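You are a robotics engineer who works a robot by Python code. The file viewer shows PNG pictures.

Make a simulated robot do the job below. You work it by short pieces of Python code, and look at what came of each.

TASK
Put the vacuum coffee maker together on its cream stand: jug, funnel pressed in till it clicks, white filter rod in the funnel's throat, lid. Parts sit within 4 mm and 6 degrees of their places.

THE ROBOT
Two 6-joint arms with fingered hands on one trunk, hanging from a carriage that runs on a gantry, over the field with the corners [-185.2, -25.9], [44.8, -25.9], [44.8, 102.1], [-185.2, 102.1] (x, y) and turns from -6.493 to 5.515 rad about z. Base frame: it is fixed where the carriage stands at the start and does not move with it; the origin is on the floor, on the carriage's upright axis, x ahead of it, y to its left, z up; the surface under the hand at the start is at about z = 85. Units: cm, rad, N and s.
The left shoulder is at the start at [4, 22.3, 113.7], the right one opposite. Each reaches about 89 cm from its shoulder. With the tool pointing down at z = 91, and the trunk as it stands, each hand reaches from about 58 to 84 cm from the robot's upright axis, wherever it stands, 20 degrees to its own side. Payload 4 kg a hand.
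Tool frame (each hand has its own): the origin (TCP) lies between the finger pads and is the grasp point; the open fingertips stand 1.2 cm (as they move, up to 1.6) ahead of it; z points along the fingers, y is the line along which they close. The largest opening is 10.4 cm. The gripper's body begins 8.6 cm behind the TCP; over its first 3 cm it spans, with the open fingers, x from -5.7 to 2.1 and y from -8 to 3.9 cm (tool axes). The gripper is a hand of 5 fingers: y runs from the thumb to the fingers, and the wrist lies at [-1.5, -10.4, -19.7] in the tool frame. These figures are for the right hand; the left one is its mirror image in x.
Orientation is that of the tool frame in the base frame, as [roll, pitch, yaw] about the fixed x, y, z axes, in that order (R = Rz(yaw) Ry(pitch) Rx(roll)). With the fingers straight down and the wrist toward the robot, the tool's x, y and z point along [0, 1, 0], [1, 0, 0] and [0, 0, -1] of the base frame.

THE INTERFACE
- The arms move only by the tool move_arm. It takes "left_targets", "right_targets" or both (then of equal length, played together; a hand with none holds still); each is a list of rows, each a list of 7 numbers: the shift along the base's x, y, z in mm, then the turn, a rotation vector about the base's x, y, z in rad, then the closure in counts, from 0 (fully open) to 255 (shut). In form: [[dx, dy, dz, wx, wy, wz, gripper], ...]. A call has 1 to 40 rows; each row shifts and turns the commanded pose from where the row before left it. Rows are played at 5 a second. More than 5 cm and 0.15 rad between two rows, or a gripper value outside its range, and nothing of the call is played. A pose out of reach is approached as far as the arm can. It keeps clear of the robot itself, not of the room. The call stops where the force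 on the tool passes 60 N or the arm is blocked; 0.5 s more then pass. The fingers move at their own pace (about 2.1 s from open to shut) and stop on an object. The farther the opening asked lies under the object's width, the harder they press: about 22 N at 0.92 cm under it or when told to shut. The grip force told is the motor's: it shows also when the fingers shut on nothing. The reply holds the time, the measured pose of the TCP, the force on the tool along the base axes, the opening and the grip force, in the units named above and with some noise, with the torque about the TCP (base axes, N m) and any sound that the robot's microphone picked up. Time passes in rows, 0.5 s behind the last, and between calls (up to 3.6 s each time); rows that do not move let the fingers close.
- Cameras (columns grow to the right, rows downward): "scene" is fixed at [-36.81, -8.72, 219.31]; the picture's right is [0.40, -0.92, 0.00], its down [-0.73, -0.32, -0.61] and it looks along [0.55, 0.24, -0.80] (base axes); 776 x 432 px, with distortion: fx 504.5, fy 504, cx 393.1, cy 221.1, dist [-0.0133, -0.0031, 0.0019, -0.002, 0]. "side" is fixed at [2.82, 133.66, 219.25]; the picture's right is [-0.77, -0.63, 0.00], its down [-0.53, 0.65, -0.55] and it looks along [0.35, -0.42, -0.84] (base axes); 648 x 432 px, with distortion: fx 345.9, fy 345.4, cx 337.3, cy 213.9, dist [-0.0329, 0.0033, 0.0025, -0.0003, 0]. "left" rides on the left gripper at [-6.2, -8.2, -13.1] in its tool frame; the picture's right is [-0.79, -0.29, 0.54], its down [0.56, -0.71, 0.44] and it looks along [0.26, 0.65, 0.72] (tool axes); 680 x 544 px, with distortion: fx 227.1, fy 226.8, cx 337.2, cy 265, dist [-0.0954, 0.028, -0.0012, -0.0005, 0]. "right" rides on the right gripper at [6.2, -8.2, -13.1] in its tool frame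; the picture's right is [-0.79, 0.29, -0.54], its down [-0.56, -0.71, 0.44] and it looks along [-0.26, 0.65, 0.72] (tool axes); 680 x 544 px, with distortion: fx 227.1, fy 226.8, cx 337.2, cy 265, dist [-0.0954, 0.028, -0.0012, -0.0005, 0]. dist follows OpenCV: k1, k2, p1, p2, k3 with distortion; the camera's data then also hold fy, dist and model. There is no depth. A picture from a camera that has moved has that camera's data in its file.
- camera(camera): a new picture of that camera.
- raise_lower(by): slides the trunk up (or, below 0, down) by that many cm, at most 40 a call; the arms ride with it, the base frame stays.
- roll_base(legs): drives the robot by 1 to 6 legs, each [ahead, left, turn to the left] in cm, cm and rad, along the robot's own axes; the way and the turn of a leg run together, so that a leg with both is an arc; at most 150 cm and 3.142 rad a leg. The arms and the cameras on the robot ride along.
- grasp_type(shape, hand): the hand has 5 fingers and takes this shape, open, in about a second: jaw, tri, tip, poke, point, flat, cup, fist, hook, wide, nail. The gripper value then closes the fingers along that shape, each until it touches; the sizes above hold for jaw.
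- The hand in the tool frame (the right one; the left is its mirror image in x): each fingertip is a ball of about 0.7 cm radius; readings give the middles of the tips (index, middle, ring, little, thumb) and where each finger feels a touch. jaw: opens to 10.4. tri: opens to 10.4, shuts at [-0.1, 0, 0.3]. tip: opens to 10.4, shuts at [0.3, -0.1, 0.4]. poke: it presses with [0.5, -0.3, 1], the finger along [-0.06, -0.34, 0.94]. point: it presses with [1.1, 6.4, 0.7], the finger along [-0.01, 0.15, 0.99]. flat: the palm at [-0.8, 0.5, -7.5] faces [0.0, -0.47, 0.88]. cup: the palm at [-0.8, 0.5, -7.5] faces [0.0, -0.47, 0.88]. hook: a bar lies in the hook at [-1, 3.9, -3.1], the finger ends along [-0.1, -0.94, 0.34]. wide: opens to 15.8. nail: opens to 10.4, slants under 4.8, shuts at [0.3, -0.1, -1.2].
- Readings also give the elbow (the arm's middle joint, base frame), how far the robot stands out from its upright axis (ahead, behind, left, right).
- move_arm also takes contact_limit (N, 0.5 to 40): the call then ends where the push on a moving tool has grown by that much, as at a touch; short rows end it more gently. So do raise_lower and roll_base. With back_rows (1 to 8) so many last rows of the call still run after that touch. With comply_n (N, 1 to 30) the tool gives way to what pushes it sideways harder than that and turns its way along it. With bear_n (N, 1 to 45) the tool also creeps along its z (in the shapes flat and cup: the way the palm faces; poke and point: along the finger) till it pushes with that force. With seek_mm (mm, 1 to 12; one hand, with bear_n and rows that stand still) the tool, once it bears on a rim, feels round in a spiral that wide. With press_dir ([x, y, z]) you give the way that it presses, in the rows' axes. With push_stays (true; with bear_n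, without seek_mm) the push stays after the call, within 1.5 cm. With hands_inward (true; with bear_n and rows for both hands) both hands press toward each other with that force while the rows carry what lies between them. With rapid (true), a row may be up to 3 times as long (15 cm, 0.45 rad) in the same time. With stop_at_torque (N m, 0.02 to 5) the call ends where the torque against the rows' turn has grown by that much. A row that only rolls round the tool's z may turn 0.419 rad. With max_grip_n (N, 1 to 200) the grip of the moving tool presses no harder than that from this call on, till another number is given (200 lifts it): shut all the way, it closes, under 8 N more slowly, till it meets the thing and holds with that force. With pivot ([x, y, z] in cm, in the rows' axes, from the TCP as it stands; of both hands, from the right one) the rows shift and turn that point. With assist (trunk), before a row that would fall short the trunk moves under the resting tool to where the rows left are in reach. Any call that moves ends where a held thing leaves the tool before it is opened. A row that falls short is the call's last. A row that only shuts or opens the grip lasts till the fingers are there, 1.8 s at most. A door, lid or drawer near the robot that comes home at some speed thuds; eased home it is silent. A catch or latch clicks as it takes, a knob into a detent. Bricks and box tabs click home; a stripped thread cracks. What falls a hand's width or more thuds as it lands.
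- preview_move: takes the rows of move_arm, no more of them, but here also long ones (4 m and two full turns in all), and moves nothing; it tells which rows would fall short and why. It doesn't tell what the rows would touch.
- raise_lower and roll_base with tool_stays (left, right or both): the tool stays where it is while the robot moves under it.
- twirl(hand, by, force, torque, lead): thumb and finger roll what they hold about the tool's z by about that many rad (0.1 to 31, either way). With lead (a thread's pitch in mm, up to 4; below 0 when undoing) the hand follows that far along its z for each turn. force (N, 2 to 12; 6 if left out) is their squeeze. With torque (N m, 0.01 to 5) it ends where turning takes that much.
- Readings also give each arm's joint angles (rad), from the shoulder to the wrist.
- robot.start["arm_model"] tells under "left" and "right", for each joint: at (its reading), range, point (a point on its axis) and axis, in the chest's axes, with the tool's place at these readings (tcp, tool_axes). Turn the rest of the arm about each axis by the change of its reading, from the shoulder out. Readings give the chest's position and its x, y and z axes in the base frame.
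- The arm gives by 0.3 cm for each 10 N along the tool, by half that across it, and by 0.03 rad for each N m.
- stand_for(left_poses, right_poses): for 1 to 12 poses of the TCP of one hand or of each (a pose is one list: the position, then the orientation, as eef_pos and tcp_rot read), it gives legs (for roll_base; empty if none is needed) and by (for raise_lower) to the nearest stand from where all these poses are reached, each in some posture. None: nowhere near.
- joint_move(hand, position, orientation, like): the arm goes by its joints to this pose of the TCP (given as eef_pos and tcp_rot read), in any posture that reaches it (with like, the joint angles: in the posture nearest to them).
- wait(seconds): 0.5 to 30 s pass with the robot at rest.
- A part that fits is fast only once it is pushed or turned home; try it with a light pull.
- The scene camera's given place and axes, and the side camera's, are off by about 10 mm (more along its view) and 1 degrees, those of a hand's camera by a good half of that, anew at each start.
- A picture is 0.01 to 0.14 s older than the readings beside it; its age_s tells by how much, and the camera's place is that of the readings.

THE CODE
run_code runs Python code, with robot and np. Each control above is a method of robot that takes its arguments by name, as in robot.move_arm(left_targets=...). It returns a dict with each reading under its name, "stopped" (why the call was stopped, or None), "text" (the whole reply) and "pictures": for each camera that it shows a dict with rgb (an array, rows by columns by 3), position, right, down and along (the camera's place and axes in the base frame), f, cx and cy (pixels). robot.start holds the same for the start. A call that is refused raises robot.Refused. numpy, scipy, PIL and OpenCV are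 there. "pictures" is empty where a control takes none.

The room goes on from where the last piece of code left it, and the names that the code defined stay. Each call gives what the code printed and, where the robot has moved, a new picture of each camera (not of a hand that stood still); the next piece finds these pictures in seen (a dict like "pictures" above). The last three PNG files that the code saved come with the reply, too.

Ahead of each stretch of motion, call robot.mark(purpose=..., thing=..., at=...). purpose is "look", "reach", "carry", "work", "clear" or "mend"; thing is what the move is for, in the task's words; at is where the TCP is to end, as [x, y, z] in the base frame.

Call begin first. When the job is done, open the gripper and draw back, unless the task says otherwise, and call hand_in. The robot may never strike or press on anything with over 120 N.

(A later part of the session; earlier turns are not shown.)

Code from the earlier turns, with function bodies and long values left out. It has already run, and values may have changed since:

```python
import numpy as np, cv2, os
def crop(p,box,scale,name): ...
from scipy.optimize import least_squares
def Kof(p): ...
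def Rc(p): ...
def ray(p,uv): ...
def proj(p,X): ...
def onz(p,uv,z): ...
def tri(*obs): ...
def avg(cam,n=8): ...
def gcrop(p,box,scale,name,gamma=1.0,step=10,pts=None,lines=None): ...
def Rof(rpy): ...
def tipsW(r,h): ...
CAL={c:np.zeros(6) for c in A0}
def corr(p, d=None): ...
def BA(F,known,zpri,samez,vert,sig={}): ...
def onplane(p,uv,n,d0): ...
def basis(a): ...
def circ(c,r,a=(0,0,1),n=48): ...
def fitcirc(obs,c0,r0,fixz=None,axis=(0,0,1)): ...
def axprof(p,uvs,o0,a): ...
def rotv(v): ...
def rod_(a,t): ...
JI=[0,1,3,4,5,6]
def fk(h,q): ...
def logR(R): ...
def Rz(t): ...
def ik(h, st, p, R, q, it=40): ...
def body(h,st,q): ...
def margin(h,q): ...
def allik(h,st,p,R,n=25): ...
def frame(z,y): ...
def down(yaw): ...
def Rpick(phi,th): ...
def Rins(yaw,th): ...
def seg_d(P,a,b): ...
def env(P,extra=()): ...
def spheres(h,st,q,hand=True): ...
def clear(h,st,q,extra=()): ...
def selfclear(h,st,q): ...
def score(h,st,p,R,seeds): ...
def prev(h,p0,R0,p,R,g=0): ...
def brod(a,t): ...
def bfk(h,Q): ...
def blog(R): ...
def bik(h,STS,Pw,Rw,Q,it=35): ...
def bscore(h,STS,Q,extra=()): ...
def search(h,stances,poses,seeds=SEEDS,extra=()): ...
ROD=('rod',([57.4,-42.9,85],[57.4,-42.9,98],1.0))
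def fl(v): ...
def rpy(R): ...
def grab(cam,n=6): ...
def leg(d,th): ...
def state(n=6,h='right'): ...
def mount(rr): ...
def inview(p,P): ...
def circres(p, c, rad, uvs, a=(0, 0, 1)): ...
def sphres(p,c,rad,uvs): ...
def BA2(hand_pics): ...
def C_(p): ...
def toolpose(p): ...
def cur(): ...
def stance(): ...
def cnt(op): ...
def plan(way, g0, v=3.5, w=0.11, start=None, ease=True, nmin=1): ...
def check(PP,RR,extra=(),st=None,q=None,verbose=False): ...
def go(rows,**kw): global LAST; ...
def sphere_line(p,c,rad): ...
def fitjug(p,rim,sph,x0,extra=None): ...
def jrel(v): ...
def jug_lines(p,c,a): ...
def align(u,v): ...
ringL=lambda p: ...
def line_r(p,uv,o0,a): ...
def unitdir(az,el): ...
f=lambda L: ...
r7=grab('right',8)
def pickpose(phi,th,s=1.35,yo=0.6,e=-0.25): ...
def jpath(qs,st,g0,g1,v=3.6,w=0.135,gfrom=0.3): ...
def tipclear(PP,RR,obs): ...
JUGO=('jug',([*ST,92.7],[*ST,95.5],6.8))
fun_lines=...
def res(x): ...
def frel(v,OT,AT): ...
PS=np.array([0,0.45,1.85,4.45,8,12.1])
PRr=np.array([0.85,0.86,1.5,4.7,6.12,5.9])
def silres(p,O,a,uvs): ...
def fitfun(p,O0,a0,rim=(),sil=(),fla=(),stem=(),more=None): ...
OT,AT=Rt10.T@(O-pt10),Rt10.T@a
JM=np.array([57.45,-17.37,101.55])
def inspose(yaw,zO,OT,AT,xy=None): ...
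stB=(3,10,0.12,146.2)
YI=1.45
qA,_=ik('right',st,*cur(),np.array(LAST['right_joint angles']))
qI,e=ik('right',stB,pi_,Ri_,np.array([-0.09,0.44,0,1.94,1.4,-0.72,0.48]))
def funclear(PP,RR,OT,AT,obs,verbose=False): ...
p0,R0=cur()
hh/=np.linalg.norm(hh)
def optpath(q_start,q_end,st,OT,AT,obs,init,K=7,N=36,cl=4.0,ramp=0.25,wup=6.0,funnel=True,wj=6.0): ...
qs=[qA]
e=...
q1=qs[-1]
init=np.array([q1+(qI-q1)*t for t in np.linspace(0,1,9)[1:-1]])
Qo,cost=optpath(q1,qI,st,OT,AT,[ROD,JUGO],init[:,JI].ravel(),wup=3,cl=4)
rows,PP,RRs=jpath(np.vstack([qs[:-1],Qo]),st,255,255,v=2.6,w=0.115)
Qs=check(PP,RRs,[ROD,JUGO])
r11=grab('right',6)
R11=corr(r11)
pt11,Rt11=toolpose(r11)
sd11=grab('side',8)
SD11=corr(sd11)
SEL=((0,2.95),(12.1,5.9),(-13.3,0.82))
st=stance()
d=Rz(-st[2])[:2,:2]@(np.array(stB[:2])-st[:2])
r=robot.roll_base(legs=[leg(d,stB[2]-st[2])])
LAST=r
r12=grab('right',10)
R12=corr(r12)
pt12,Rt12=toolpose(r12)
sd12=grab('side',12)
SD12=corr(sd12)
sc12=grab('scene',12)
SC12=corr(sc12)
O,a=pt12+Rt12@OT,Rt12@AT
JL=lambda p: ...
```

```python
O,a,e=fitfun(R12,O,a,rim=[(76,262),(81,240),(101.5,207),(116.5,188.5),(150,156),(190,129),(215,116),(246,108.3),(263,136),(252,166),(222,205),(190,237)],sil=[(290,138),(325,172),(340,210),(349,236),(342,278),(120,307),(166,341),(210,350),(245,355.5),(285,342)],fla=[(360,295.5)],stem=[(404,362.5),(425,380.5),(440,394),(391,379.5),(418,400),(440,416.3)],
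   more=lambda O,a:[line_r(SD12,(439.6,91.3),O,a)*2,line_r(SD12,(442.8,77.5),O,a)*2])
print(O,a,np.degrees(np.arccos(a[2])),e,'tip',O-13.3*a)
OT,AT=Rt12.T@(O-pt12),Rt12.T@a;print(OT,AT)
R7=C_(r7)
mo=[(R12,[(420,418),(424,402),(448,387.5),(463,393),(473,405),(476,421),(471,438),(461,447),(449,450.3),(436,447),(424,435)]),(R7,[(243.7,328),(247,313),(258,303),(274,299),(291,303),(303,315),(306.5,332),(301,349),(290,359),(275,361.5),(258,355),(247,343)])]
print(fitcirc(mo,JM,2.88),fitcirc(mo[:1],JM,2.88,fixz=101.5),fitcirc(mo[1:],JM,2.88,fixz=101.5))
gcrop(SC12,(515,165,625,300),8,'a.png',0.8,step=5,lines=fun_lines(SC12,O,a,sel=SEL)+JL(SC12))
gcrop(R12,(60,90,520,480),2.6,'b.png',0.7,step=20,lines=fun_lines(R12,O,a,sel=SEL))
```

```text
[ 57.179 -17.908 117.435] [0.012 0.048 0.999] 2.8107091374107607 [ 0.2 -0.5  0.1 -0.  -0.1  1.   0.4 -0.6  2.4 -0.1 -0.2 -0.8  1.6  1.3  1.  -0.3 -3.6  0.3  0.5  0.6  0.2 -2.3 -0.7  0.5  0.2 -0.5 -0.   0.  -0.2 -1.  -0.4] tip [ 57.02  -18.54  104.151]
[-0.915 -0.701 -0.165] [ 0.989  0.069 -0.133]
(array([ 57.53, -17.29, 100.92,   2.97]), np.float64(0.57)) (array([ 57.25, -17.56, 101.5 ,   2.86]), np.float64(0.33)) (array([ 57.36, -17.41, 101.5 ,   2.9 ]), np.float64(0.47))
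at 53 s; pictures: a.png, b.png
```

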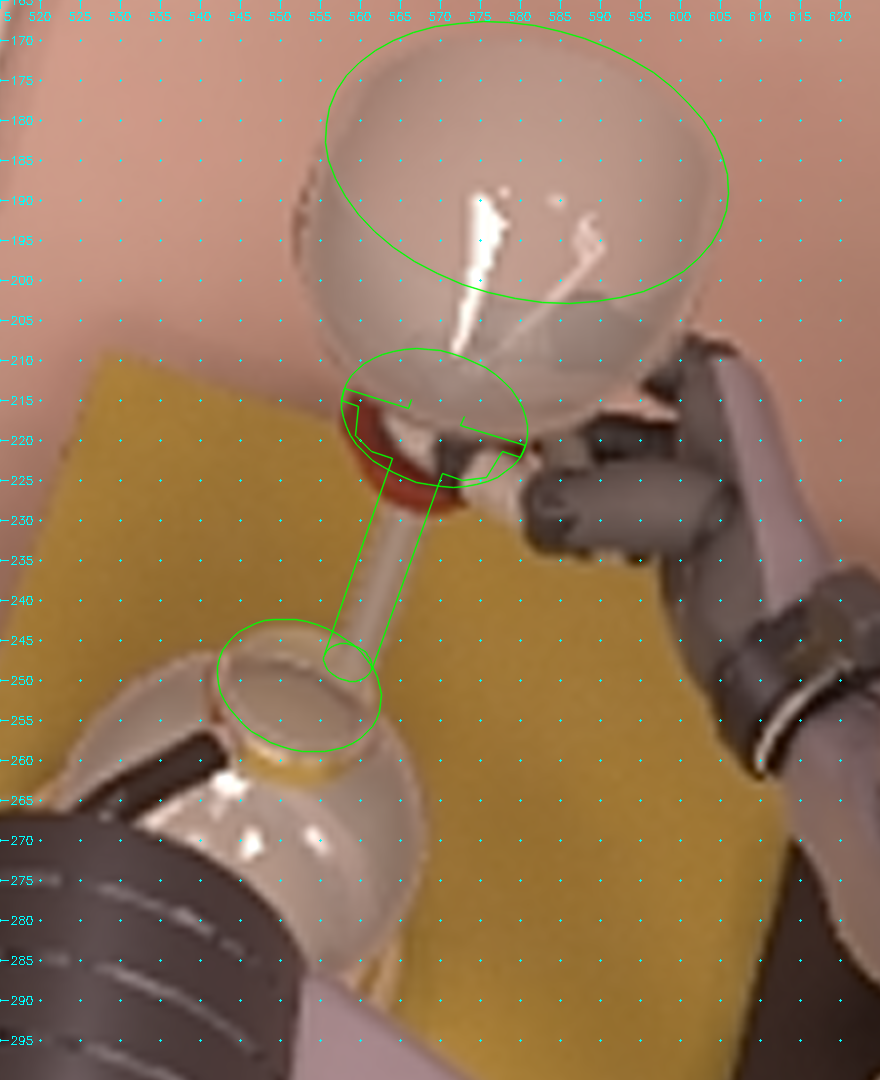

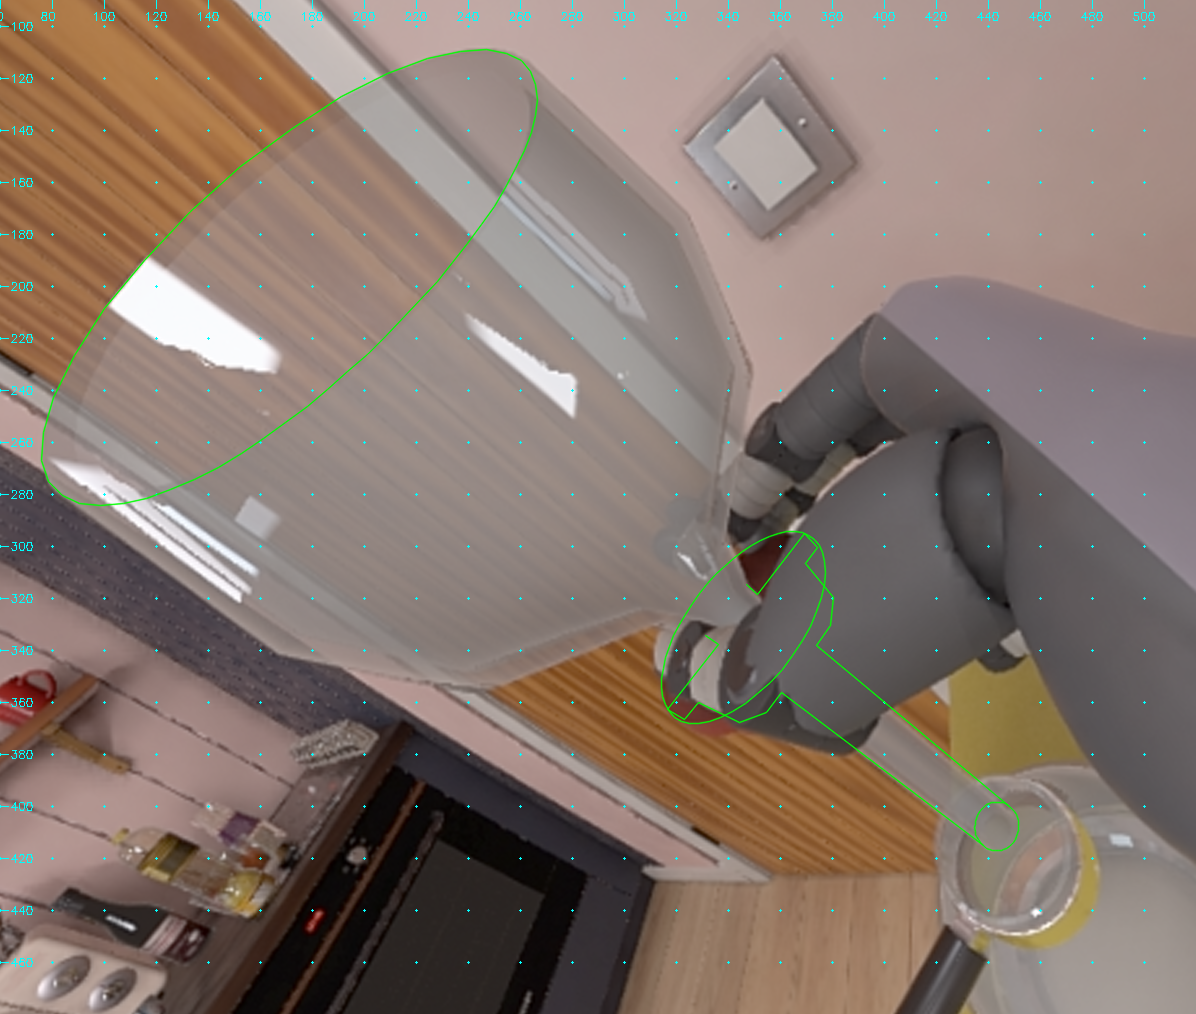

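```python
rim12=[(76,262),(81,240),(101.5,207),(116.5,188.5),(150,156),(190,129),(215,116),(246,108.3),(252,166),(222,205),(190,237)]
sil12=[(290,138),(325,172),(340,210),(349,236),(120,307),(166,341),(210,350),(245,355.5),(285,342)]
stem12=[(404,362.5),(425,380.5),(440,394),(391,379.5),(418,400),(440,416.3)]
def silres2(p,O,a,k,uvs):
    out=[]
    for uv in uvs:
        o,d=ray(p,uv);t0=(O-o)@d;t=np.linspace(t0-14,t0+14,1400);W=o+np.outer(t,d)-O;s=W@a/k;rho=np.linalg.norm(W/k-np.outer(s,a),axis=1)
        ok=(s>0.3)&(s<12.1);g=np.where(ok,rho-np.interp(s,PS,PRr),99);i=g.argmin();out.append(g[i]/t[i]*p['f']*0.85)
    return np.array(out)
def res(x):
    O=x[:3];a=np.array([x[3],x[4],1]);a/=np.linalg.norm(a);k=x[5];M_=x[6:9];r=[]
    Sc=corr(sc12,CAL['scene']+[x[9],x[10],0,0,0,0])
    r+=list(circres(R12,O+12.1*k*a,5.9*k,rim12,a))+list(silres2(R12,O,a,k,sil12))+[(abs(line_r(R12,uv,O,a))-0.815*k)*10 for uv in stem12]
    r+=list(silres2(Sc,O,a,k,[(551.5,195),(556,208),(603.5,203),(597,213),(554,184)])*1.5)+list(circres(Sc,O-0.6*a,2.92*k,[(561,225),(568.5,229)],a)*1.5)
    r+=[(abs(line_r(Sc,uv,O,a))-0.815*k)*5 for uv in [(563.3,229.5),(569,230.3),(557.3,246),(562.5,247)]]
    r+=[line_r(SD12,(439.6,91.3),O,a)*2,line_r(SD12,(442.8,77.5),O,a)*2]
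    r+=list(circres(R12,M_,x[11],mo[0][1]))+list(circres(R7,M_,x[11],mo[1][1])*0.6)+list(circres(Sc,M_,x[11],[(541.3,250),(545,245),(553,243.3),(561,248),(562,255),(555,260),(547,258)]))
    r+=[x[9]/0.15,x[10]/0.15,(k-1)/0.02,(x[11]-2.88)/0.04]
    return np.array(r)
o=least_squares(res,[*O,a[0],a[1],1,57.4,-17.4,101.3,0,0,2.88],loss='soft_l1');x=o.x;print(x,np.sqrt(np.mean(o.fun**2)))
O=x[:3].copy();a=np.array([x[3],x[4],1]);a/=np.linalg.norm(a);KF=x[5];JM=x[6:9].copy()
OT,AT=Rt12.T@(O-pt12),Rt12.T@a;print(OT,AT,[frel(v,OT,AT) for v in LAST['right_fingertips']],LAST['right_touch'],pt12,cur()[0])
```

```text
[ 57.075 -18.046 117.467   0.013   0.048   0.993  57.399 -17.4   101.203  -0.028  -0.182   2.913] 0.7017508938757918
[-0.906 -0.784 -0.319] [ 0.989  0.07  -0.133] [(1.55, 1.52), (0.07, 3.16), (-0.91, 6.5), (-2.5, 7.22), (0.76, 1.5)] [[0.79, 0.37, -0.11], [-0.99, 1.75, 0.17], None, None, [-0.06, -1.92, 0.0]] [ 57.86  -17.664 118.347] [ 57.89 -17.73 118.5 ]
at 53 s; pictures: none, as the robot has not moved
```

```python
p0=(pt12+cur()[0])/2;Rn=align(a,[0,0,1])@Rt12
def atO(z): return np.array([JM[0],JM[1],z])-Rn@OT
rows,PP,RRs=plan([(atO(114.5),Rn,255),(atO(104.7),Rn,255)],255,v=1.8,w=0.03,start=(p0,Rt12));check(PP,RRs,[ROD])
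print([ (p+R@(OT-13.3*AT)).round(1).tolist() for p,R in zip(PP,RRs)][:5])
r=go(rows);print(atO(104.7))
r13=grab('right',8);R13=corr(r13);pt13,Rt13=toolpose(r13);sd13=grab('side',12);SD13=corr(sd13);sc13=grab('scene',12);SC13=corr(sc13)
O,a=pt13+Rt13@OT,Rt13@AT;print(O,a)
gcrop(R13,(290,270,520,470),5,'a.png',0.7,step=10,lines=fun_lines(R13,O,a,sel=SEL)+JL(R13))
gcrop(SC13,(515,195,605,290),11,'b.png',0.8,step=5)
gcrop(SD13,(410,50,470,135),12,'c.png',0.7,step=5)
```

```text
n 9 ikerr 0.0 env 10.0 @ 9 jmargin 0.53 @ 0 min|q5| 0.52 maxdq 0.06 end [ 0.05  0.67  0.    1.31  2.3  -0.83 -0.29]
[[56.9, -18.7, 104.3], [57.0, -18.4, 103.6], [57.3, -17.7, 102.1], [57.4, -17.4, 100.4], [57.4, -17.4, 98.7]]
t: 55.3
right_eef_pos: [58.11, -16.99, 105.62]
right_tcp_rot: [2.651, -1.419, 1.926]
right_wrist_force: [0.1, -0.6, -2.2]
right_ft_torque: [-0.02, -0.01, 0.05]
right_opening: 2.21
right_grip_force: 22.2
right_fingertips: [[0.64, 0.62, 0.28], [-0.99, 2.33, 0.2], [-2.7, -0.39, -6.62], [-4.36, -0.69, -7.13], [0.02, -2.08, 0.2]]
right_touch: [[0.79, 0.41, -0.11], [-1.02, 1.89, 0.22], -, -, [0.02, -1.92, -0.01]]
right_joint angles: [0.049, 0.665, 0.0, 1.307, 2.304, -0.831, -0.291]
right joints allow a turn about the tool's z of: [2.269, -0.698]
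chest position: [2.68, 9.9, 146.17]
[ 58.171 -17.061 105.608]
[ 57.501 -17.266 104.65 ] [ 0.001 -0.002  1.   ]
at 55 s; pictures: scene, right, side, a.png, b.png, c.png
```

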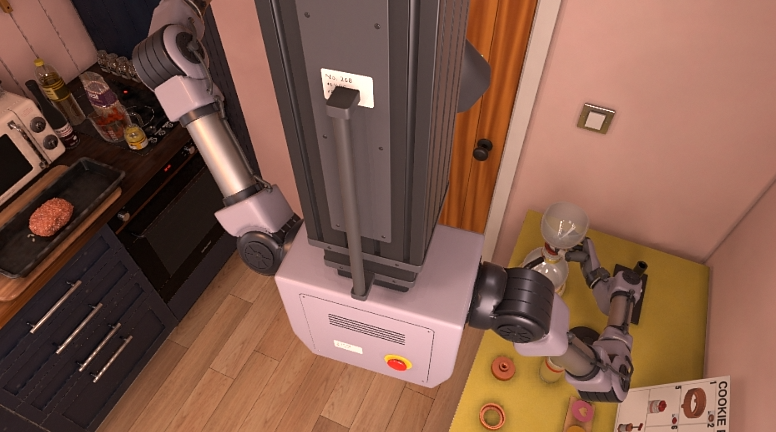

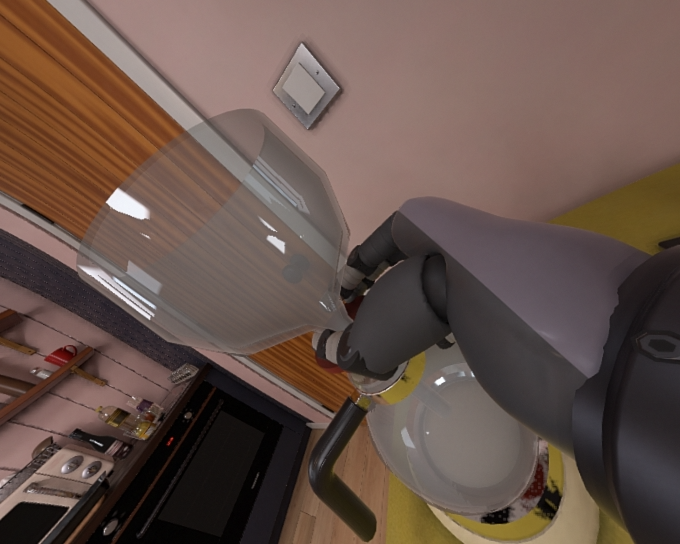

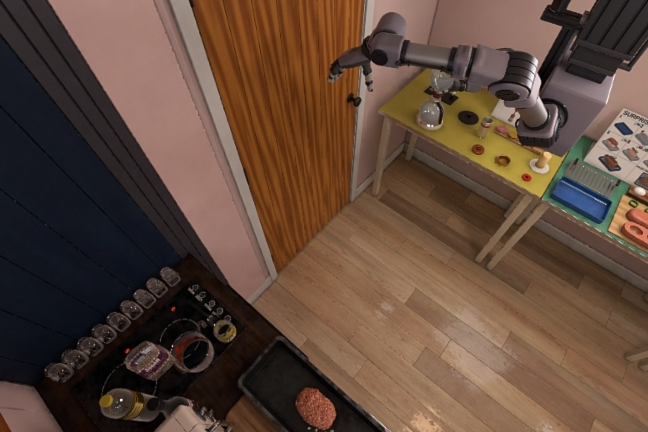

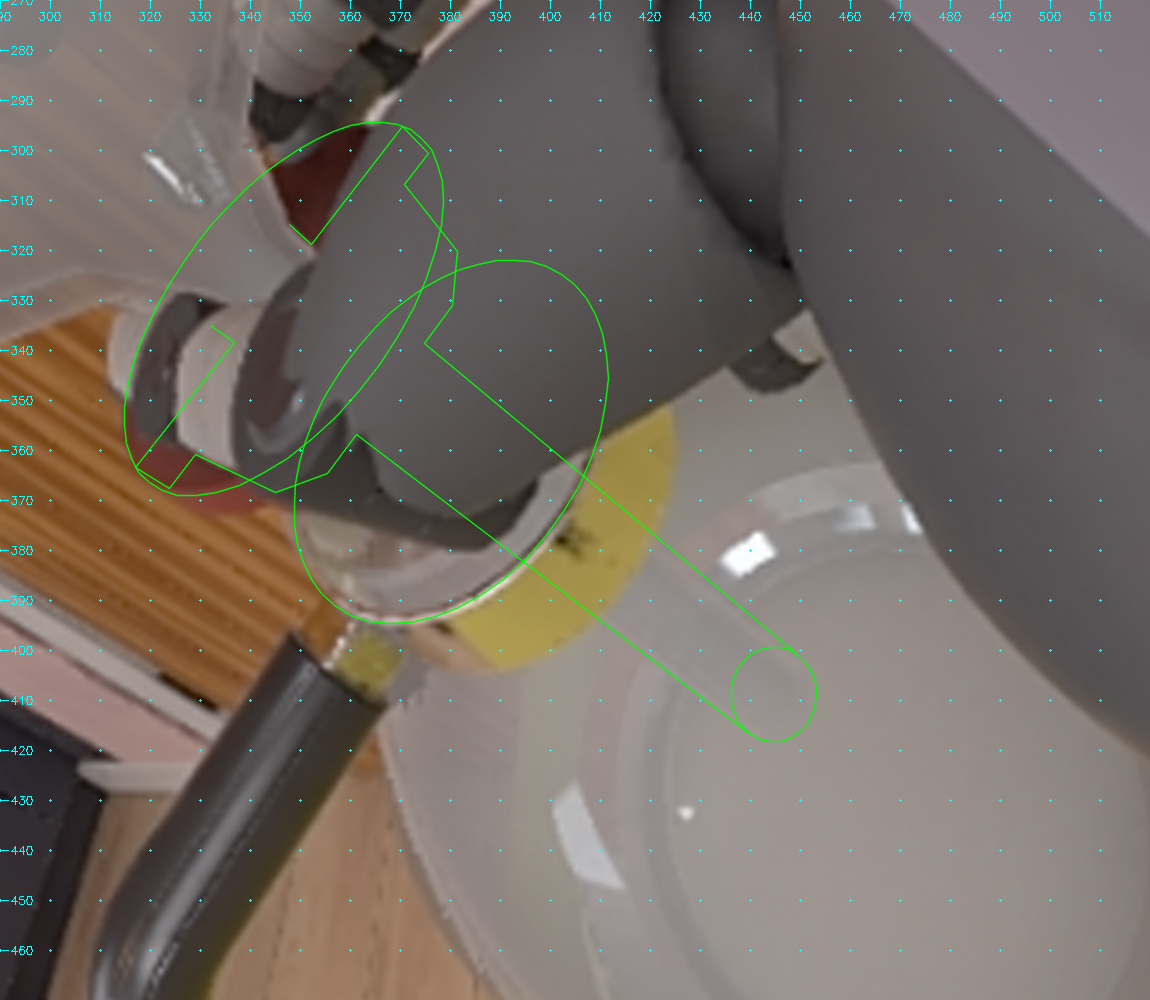

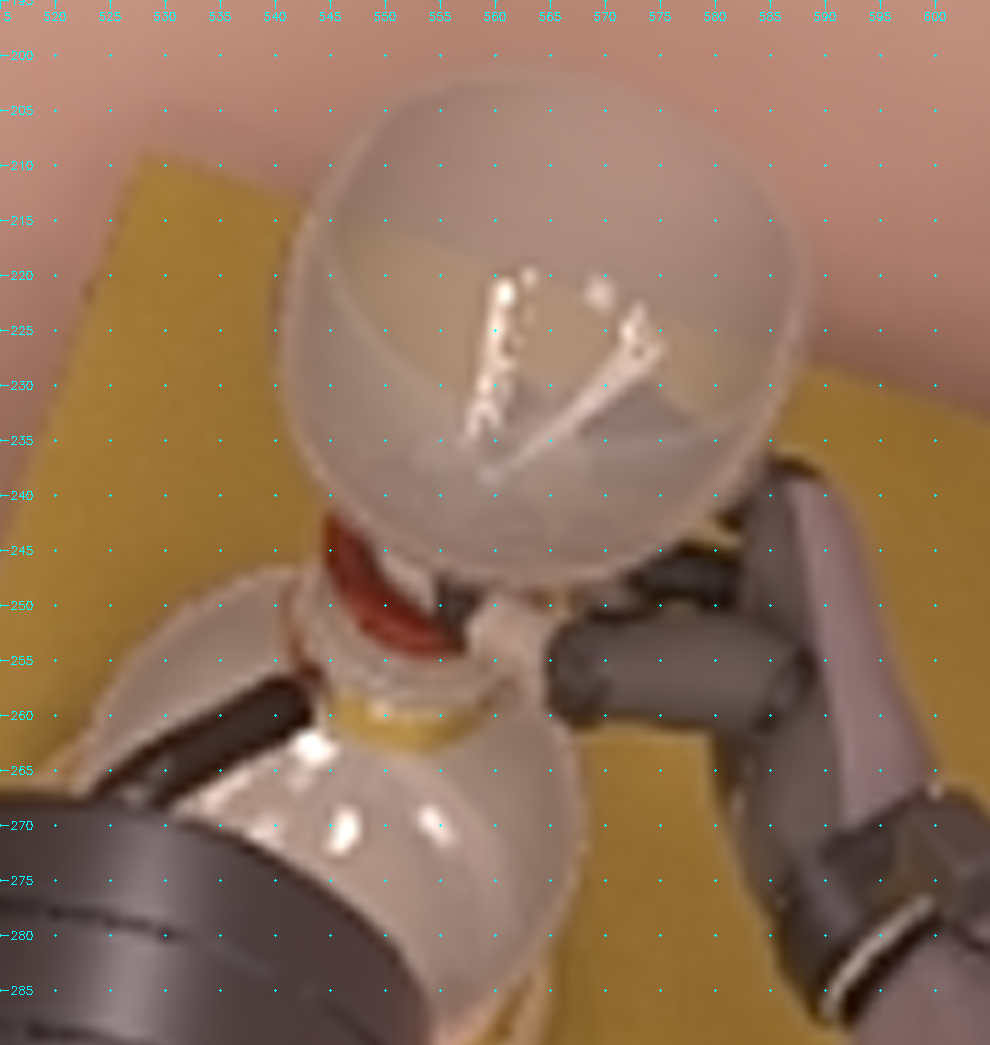

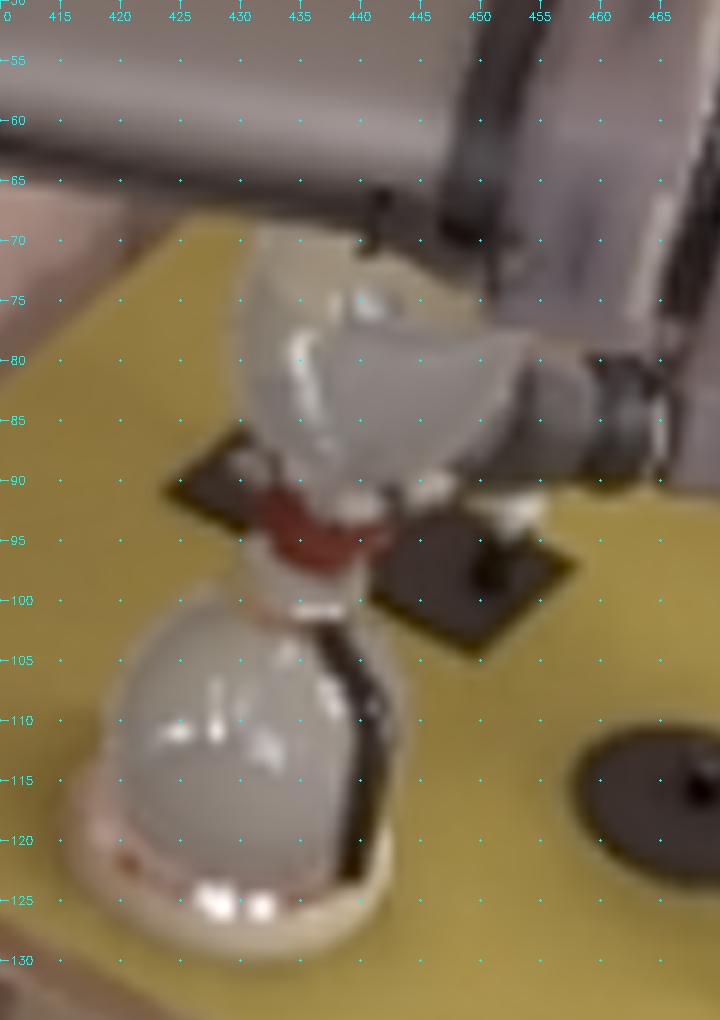

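```python
robot.mark(purpose='work',thing='funnel',at=fl(atO(101.8)))
r=go([[0,0,-4,0,0,0,255]]*3+[[0,0,-2.5,0,0,0,255]]*9,contact_limit=6)
p,R=cur();print('O',p+R@OT)
r14=grab('right',6);R14=corr(r14);pt14,Rt14=toolpose(r14);sd14=grab('side',12);SD14=corr(sd14);sc14=grab('scene',12);SC14=corr(sc14)
O,a=pt14+Rt14@OT,Rt14@AT;print(O,a)
gcrop(R14,(60,90,520,480),2.6,'a.png',0.7,step=20,lines=fun_lines(R14,O,a,sel=SEL)+JL(R14))
gcrop(SC14,(515,195,605,290),11,'b.png',0.8,step=5)
gcrop(SD14,(410,50,470,135),12,'c.png',0.7,step=5)
```

```text
t: 57.9
right_eef_pos: [58.17, -17.0, 103.16]
right_tcp_rot: [2.645, -1.421, 1.931]
right_wrist_force: [0.0, 0.3, 1.2]
right_ft_torque: [0.04, -0.01, 0.0]
right_opening: 2.18
right_grip_force: 22.4
right_fingertips: [[0.64, 0.62, 0.28], [-0.99, 2.33, 0.2], [-2.7, -0.39, -6.62], [-4.36, -0.69, -7.13], [0.1, -2.05, 0.23]]
right_touch: [[0.81, 0.36, -0.14], [-1.0, 1.89, 0.16], -, -, [-0.09, -1.92, 0.02]]
right_joint angles: [0.089, 0.623, 0.0, 1.194, 2.304, -0.894, -0.363]
right joints allow a turn about the tool's z of: [2.443, -0.524]
chest position: [2.69, 9.89, 146.17]
stopped in row 10 (right hand): the force on the tool changed by as much as was asked; the commanded pose now lies on the row's line, as far along as the tool got
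O [ 57.398 -17.337 102.251]
[ 57.478 -17.499 102.22 ] [-0.001 -0.004  1.   ]
at 58 s; pictures: scene, right, side, a.png, b.png, c.png
```

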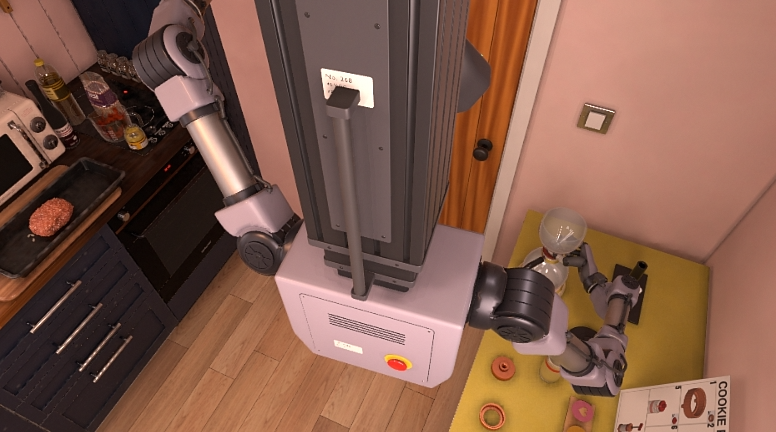

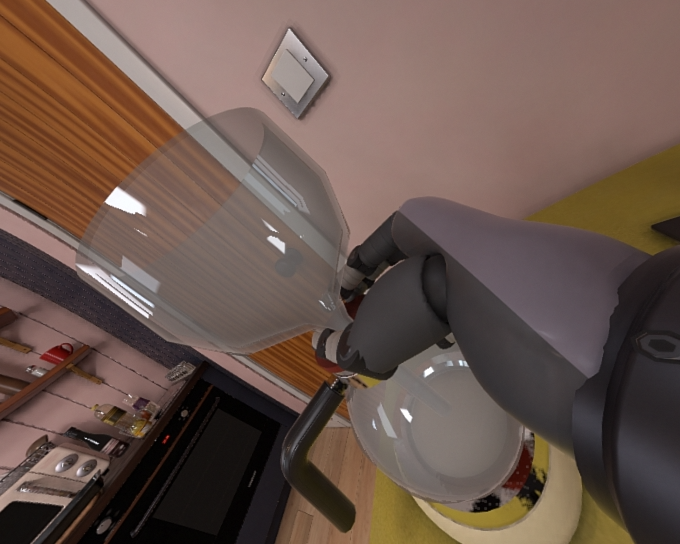

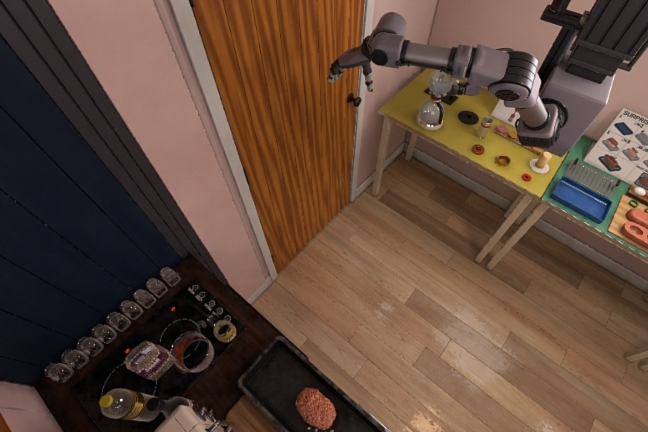

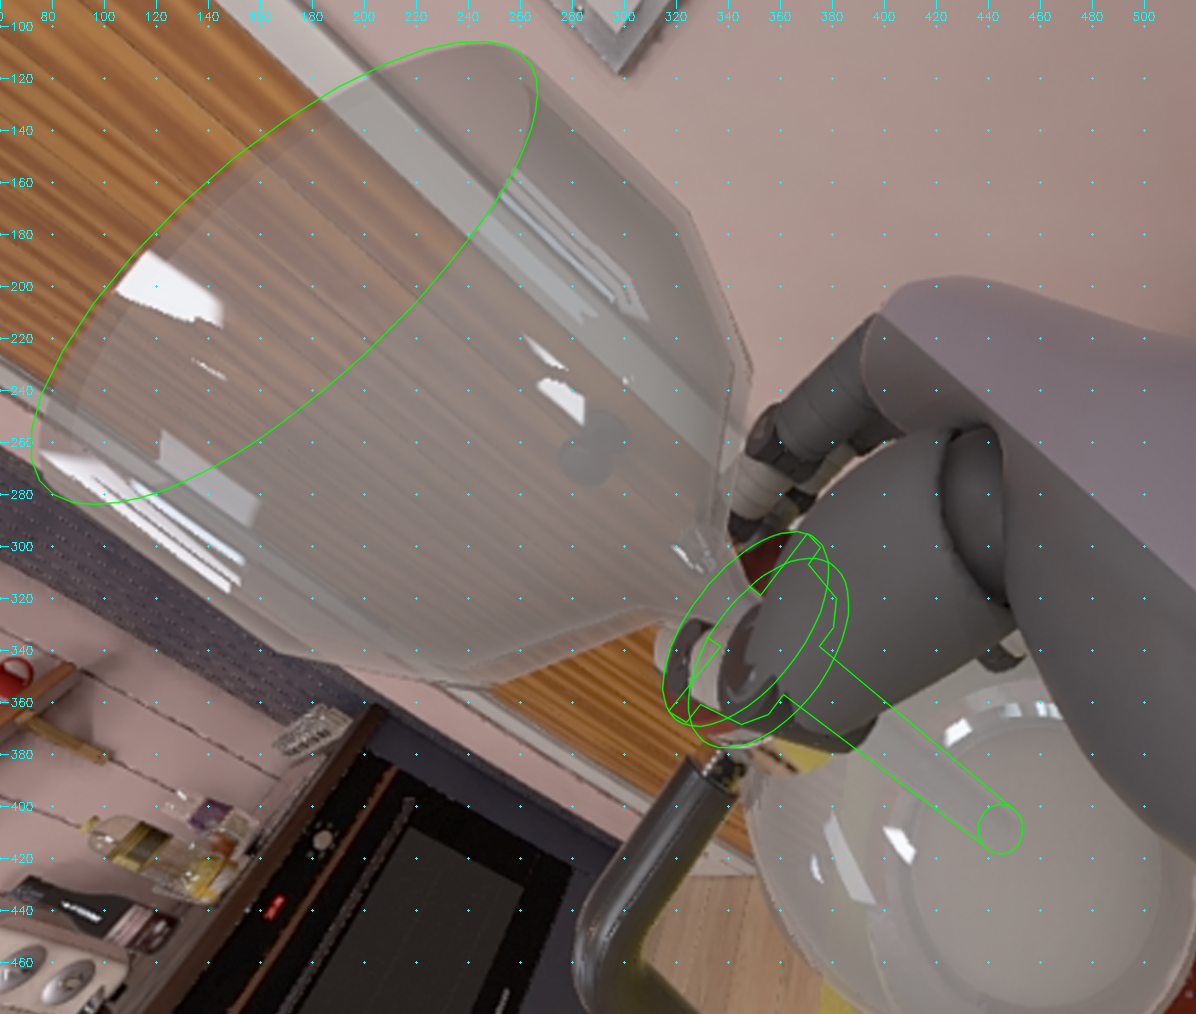

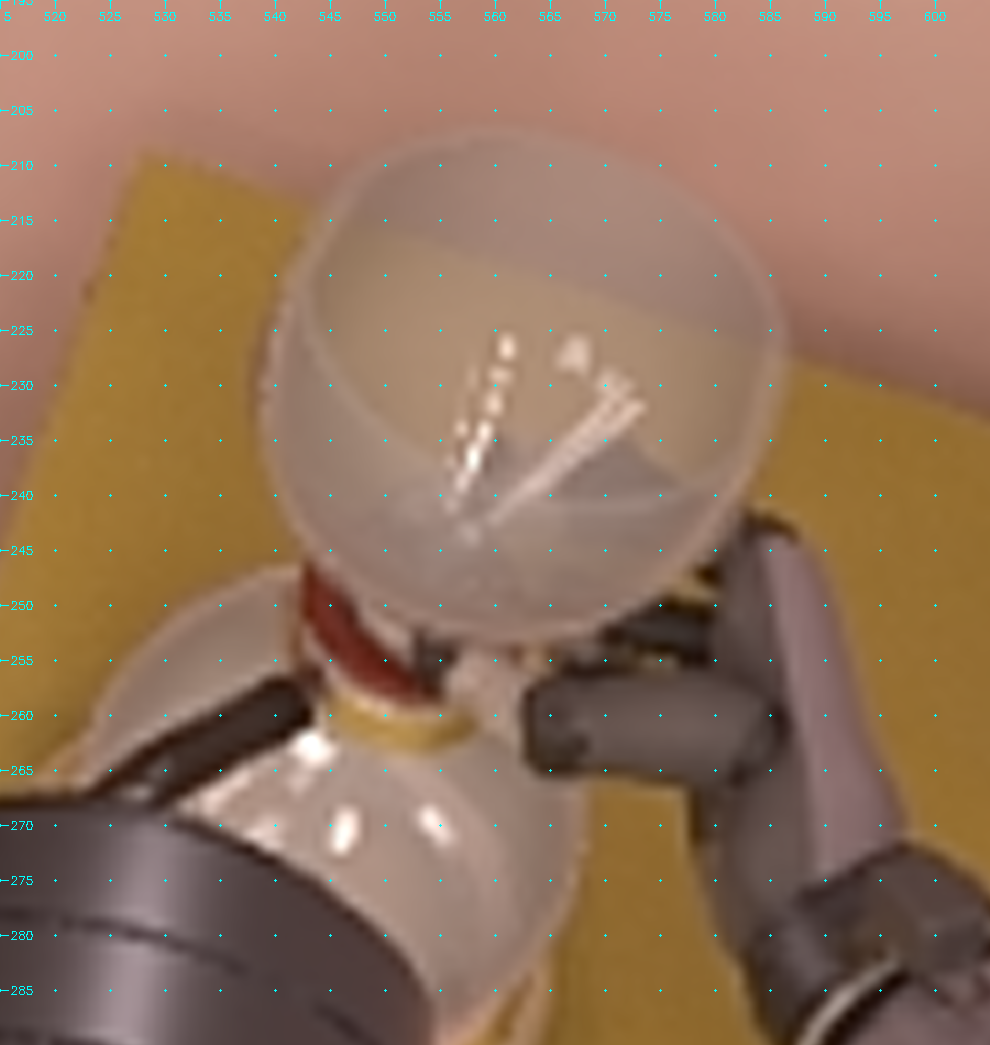

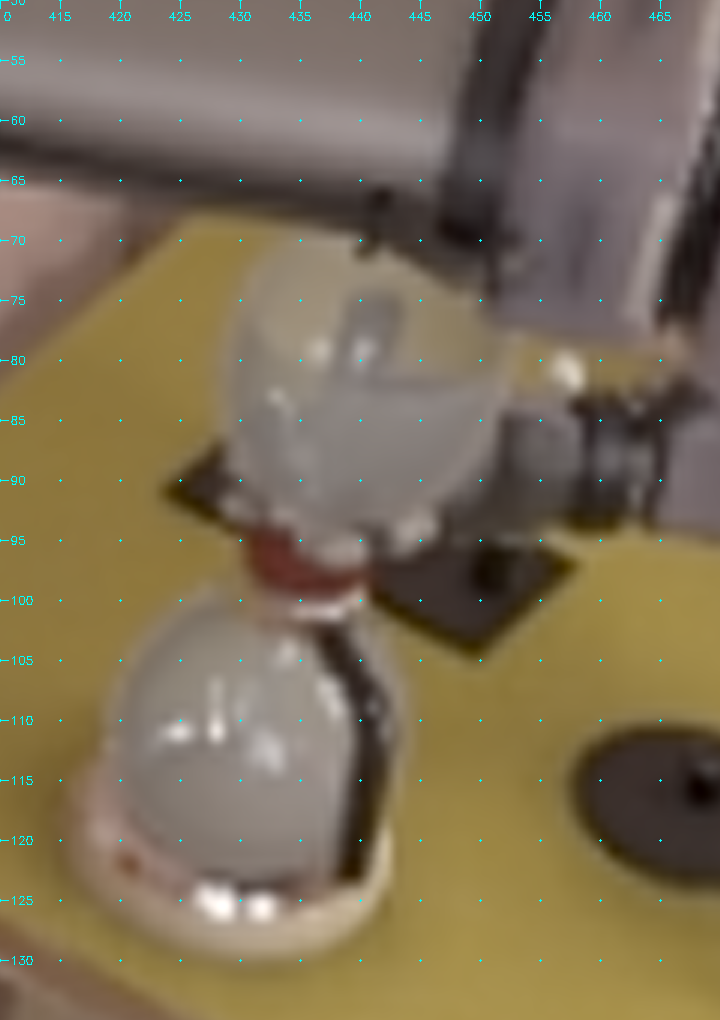

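```python
r=go([[0,0,-1.5,0,0,0,255]]*10,contact_limit=22)
p,R=cur();print('O',p+R@OT)
r15=grab('right',6);R15=corr(r15);pt15,Rt15=toolpose(r15);sc15=grab('scene',12);SC15=corr(sc15)
O,a=pt15+Rt15@OT,Rt15@AT;print(O,a)
gcrop(R15,(60,90,520,480),2.6,'a.png',0.7,step=20,lines=fun_lines(R15,O,a,sel=SEL)+JL(R15))
gcrop(SC15,(515,195,605,290),11,'b.png',0.8,step=5)
```

```text
t: 60.4
right_eef_pos: [58.21, -17.16, 102.31]
right_tcp_rot: [2.658, -1.423, 1.924]
right_wrist_force: [-5.0, 1.1, 16.2]
right_ft_torque: [-0.07, 0.26, 0.06]
right_opening: 2.1
right_grip_force: 22.2
right_fingertips: [[0.65, 0.27, 0.18], [-0.99, 2.33, 0.2], [-2.7, -0.39, -6.62], [-4.36, -0.69, -7.13], [0.79, -1.89, 0.19]]
right_touch: [[0.64, 0.1, -0.1], [-0.76, 1.9, 0.24], -, -, [0.63, -1.92, 0.02]]
right_joint angles: [0.112, 0.607, 0.0, 1.141, 2.299, -0.927, -0.387]
right joints allow a turn about the tool's z of: [2.269, -0.349]
chest position: [2.7, 9.86, 146.18]
heard: snap
O [ 57.438 -17.501 101.402]
[ 57.339 -17.318 101.393] [ 0.004 -0.003  1.   ]
at 60 s; pictures: scene, right, side, a.png, b.png
```

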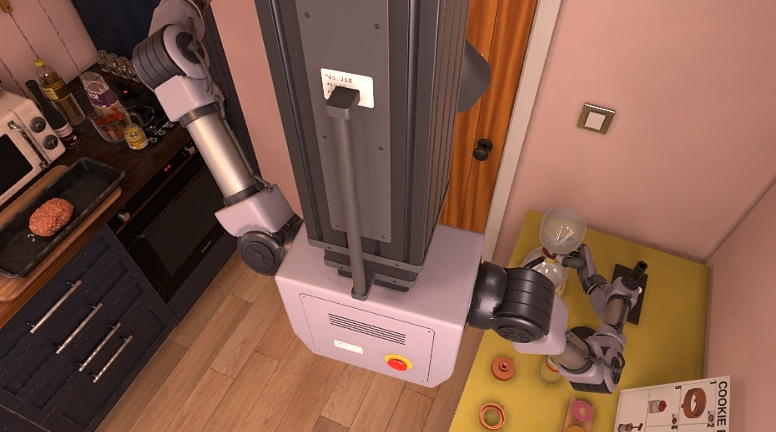

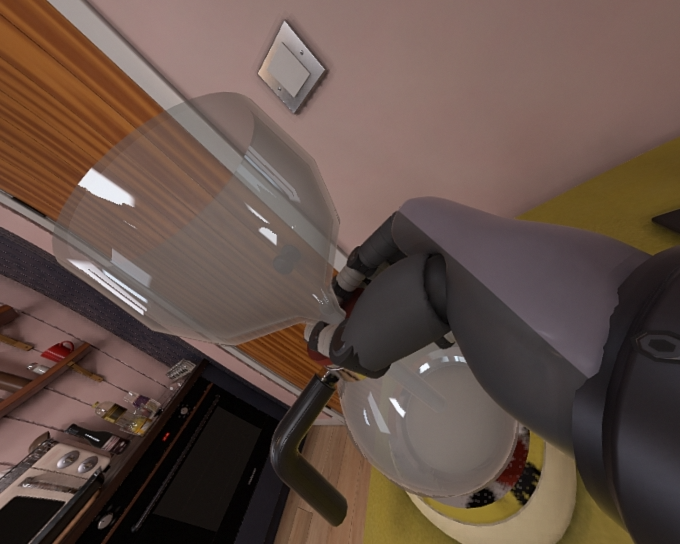

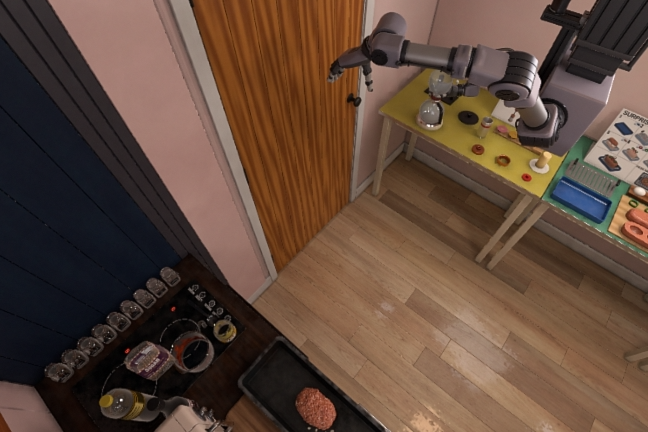

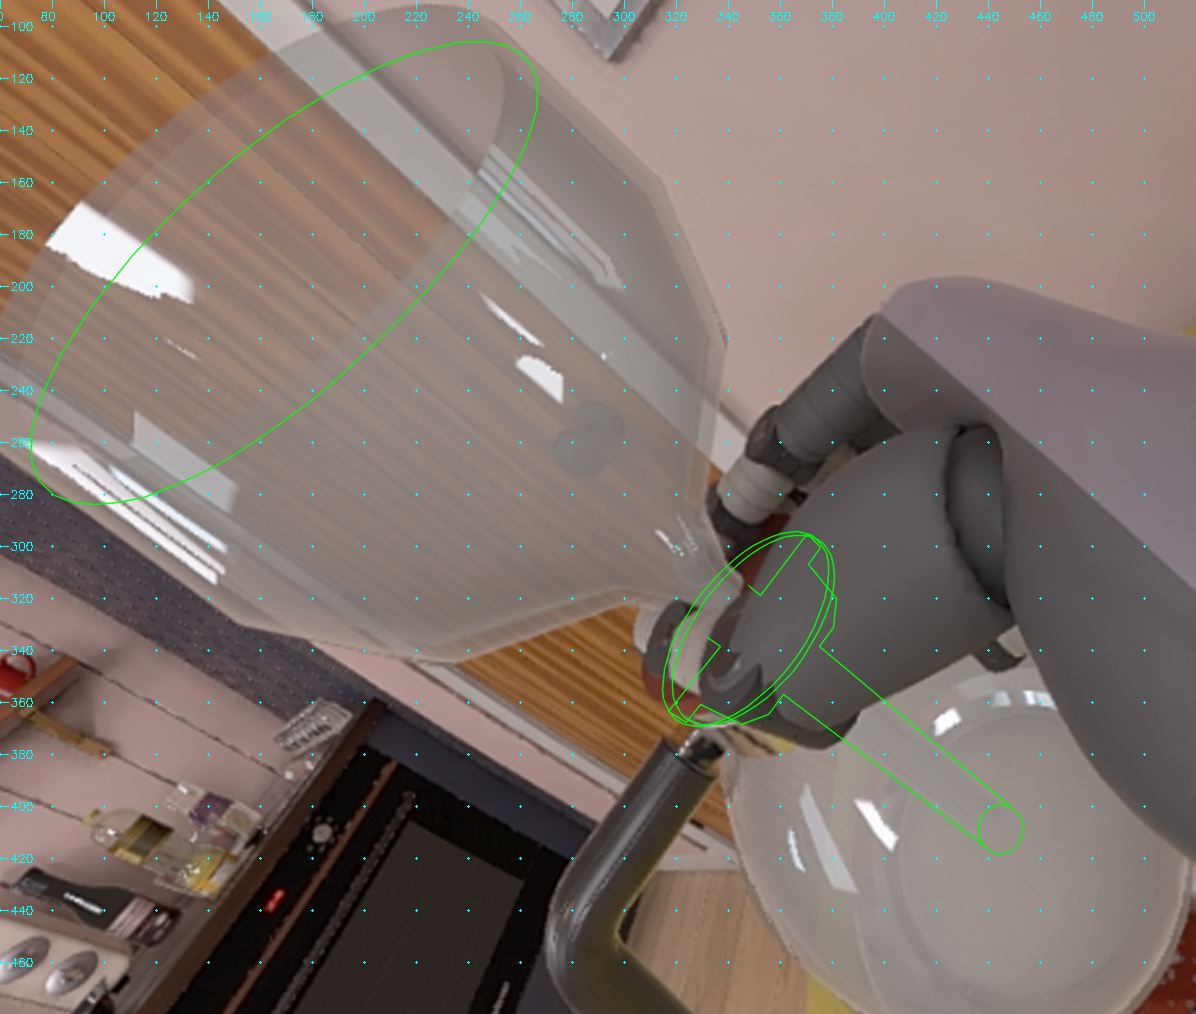

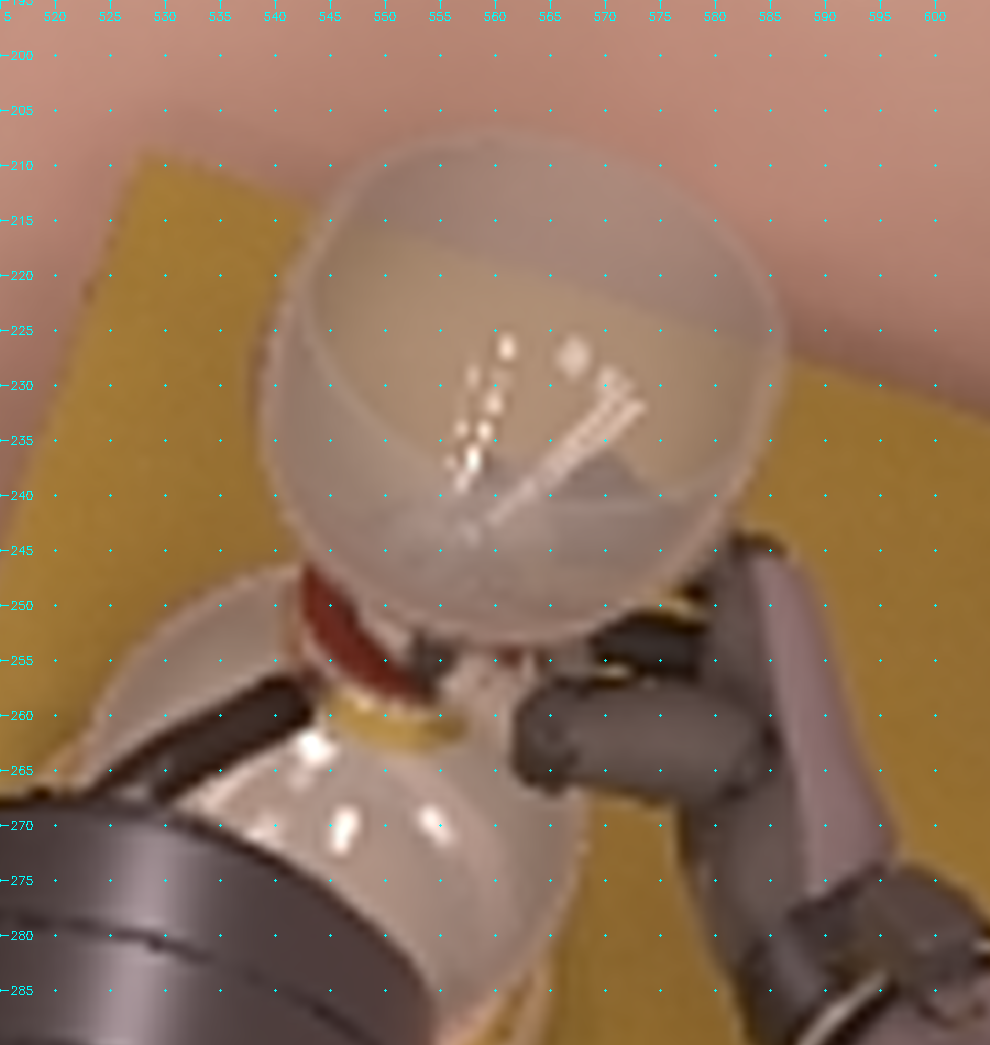

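```python
r=go([[0,0,3,0,0,0,255]]*4+[[0,0,0,0,0,0,255]]*3)
for i in range(4):
    if r['right_mean force'][2]<-4: break
    r=go([[0,0,2.5,0,0,0,255]]+[[0,0,0,0,0,0,255]]*3)
sc16b=grab('scene',12);SC16=corr(sc16b)
gcrop(SC16,(515,195,605,290),11,'b.png',0.8,step=5)
```

```text
t: 62.0
right_eef_pos: [58.25, -17.15, 102.96]
right_tcp_rot: [2.673, -1.427, 1.903]
right_wrist_force: [-2.0, 0.4, -4.6]
right_mean force: [-1.42, 0.61, -5.0]
right_ft_torque: [0.07, 0.12, -0.04]
right_opening: 2.06
right_grip_force: 22.3
right_fingertips: [[0.58, 0.44, 0.27], [-1.01, 2.44, 0.26], [-2.7, -0.39, -6.62], [-4.36, -0.69, -7.13], [0.46, -1.93, 0.15]]
right_touch: [[0.79, 0.24, -0.13], [-1.01, 2.02, 0.32], -, -, [0.31, -1.84, 0.23]]
right_joint angles: [0.093, 0.62, 0.0, 1.182, 2.302, -0.899, -0.365]
right joints allow a turn about the tool's z of: [2.443, -0.524]
chest position: [2.85, 9.98, 146.18]
at 62 s; pictures: scene, right, side, b.png
```

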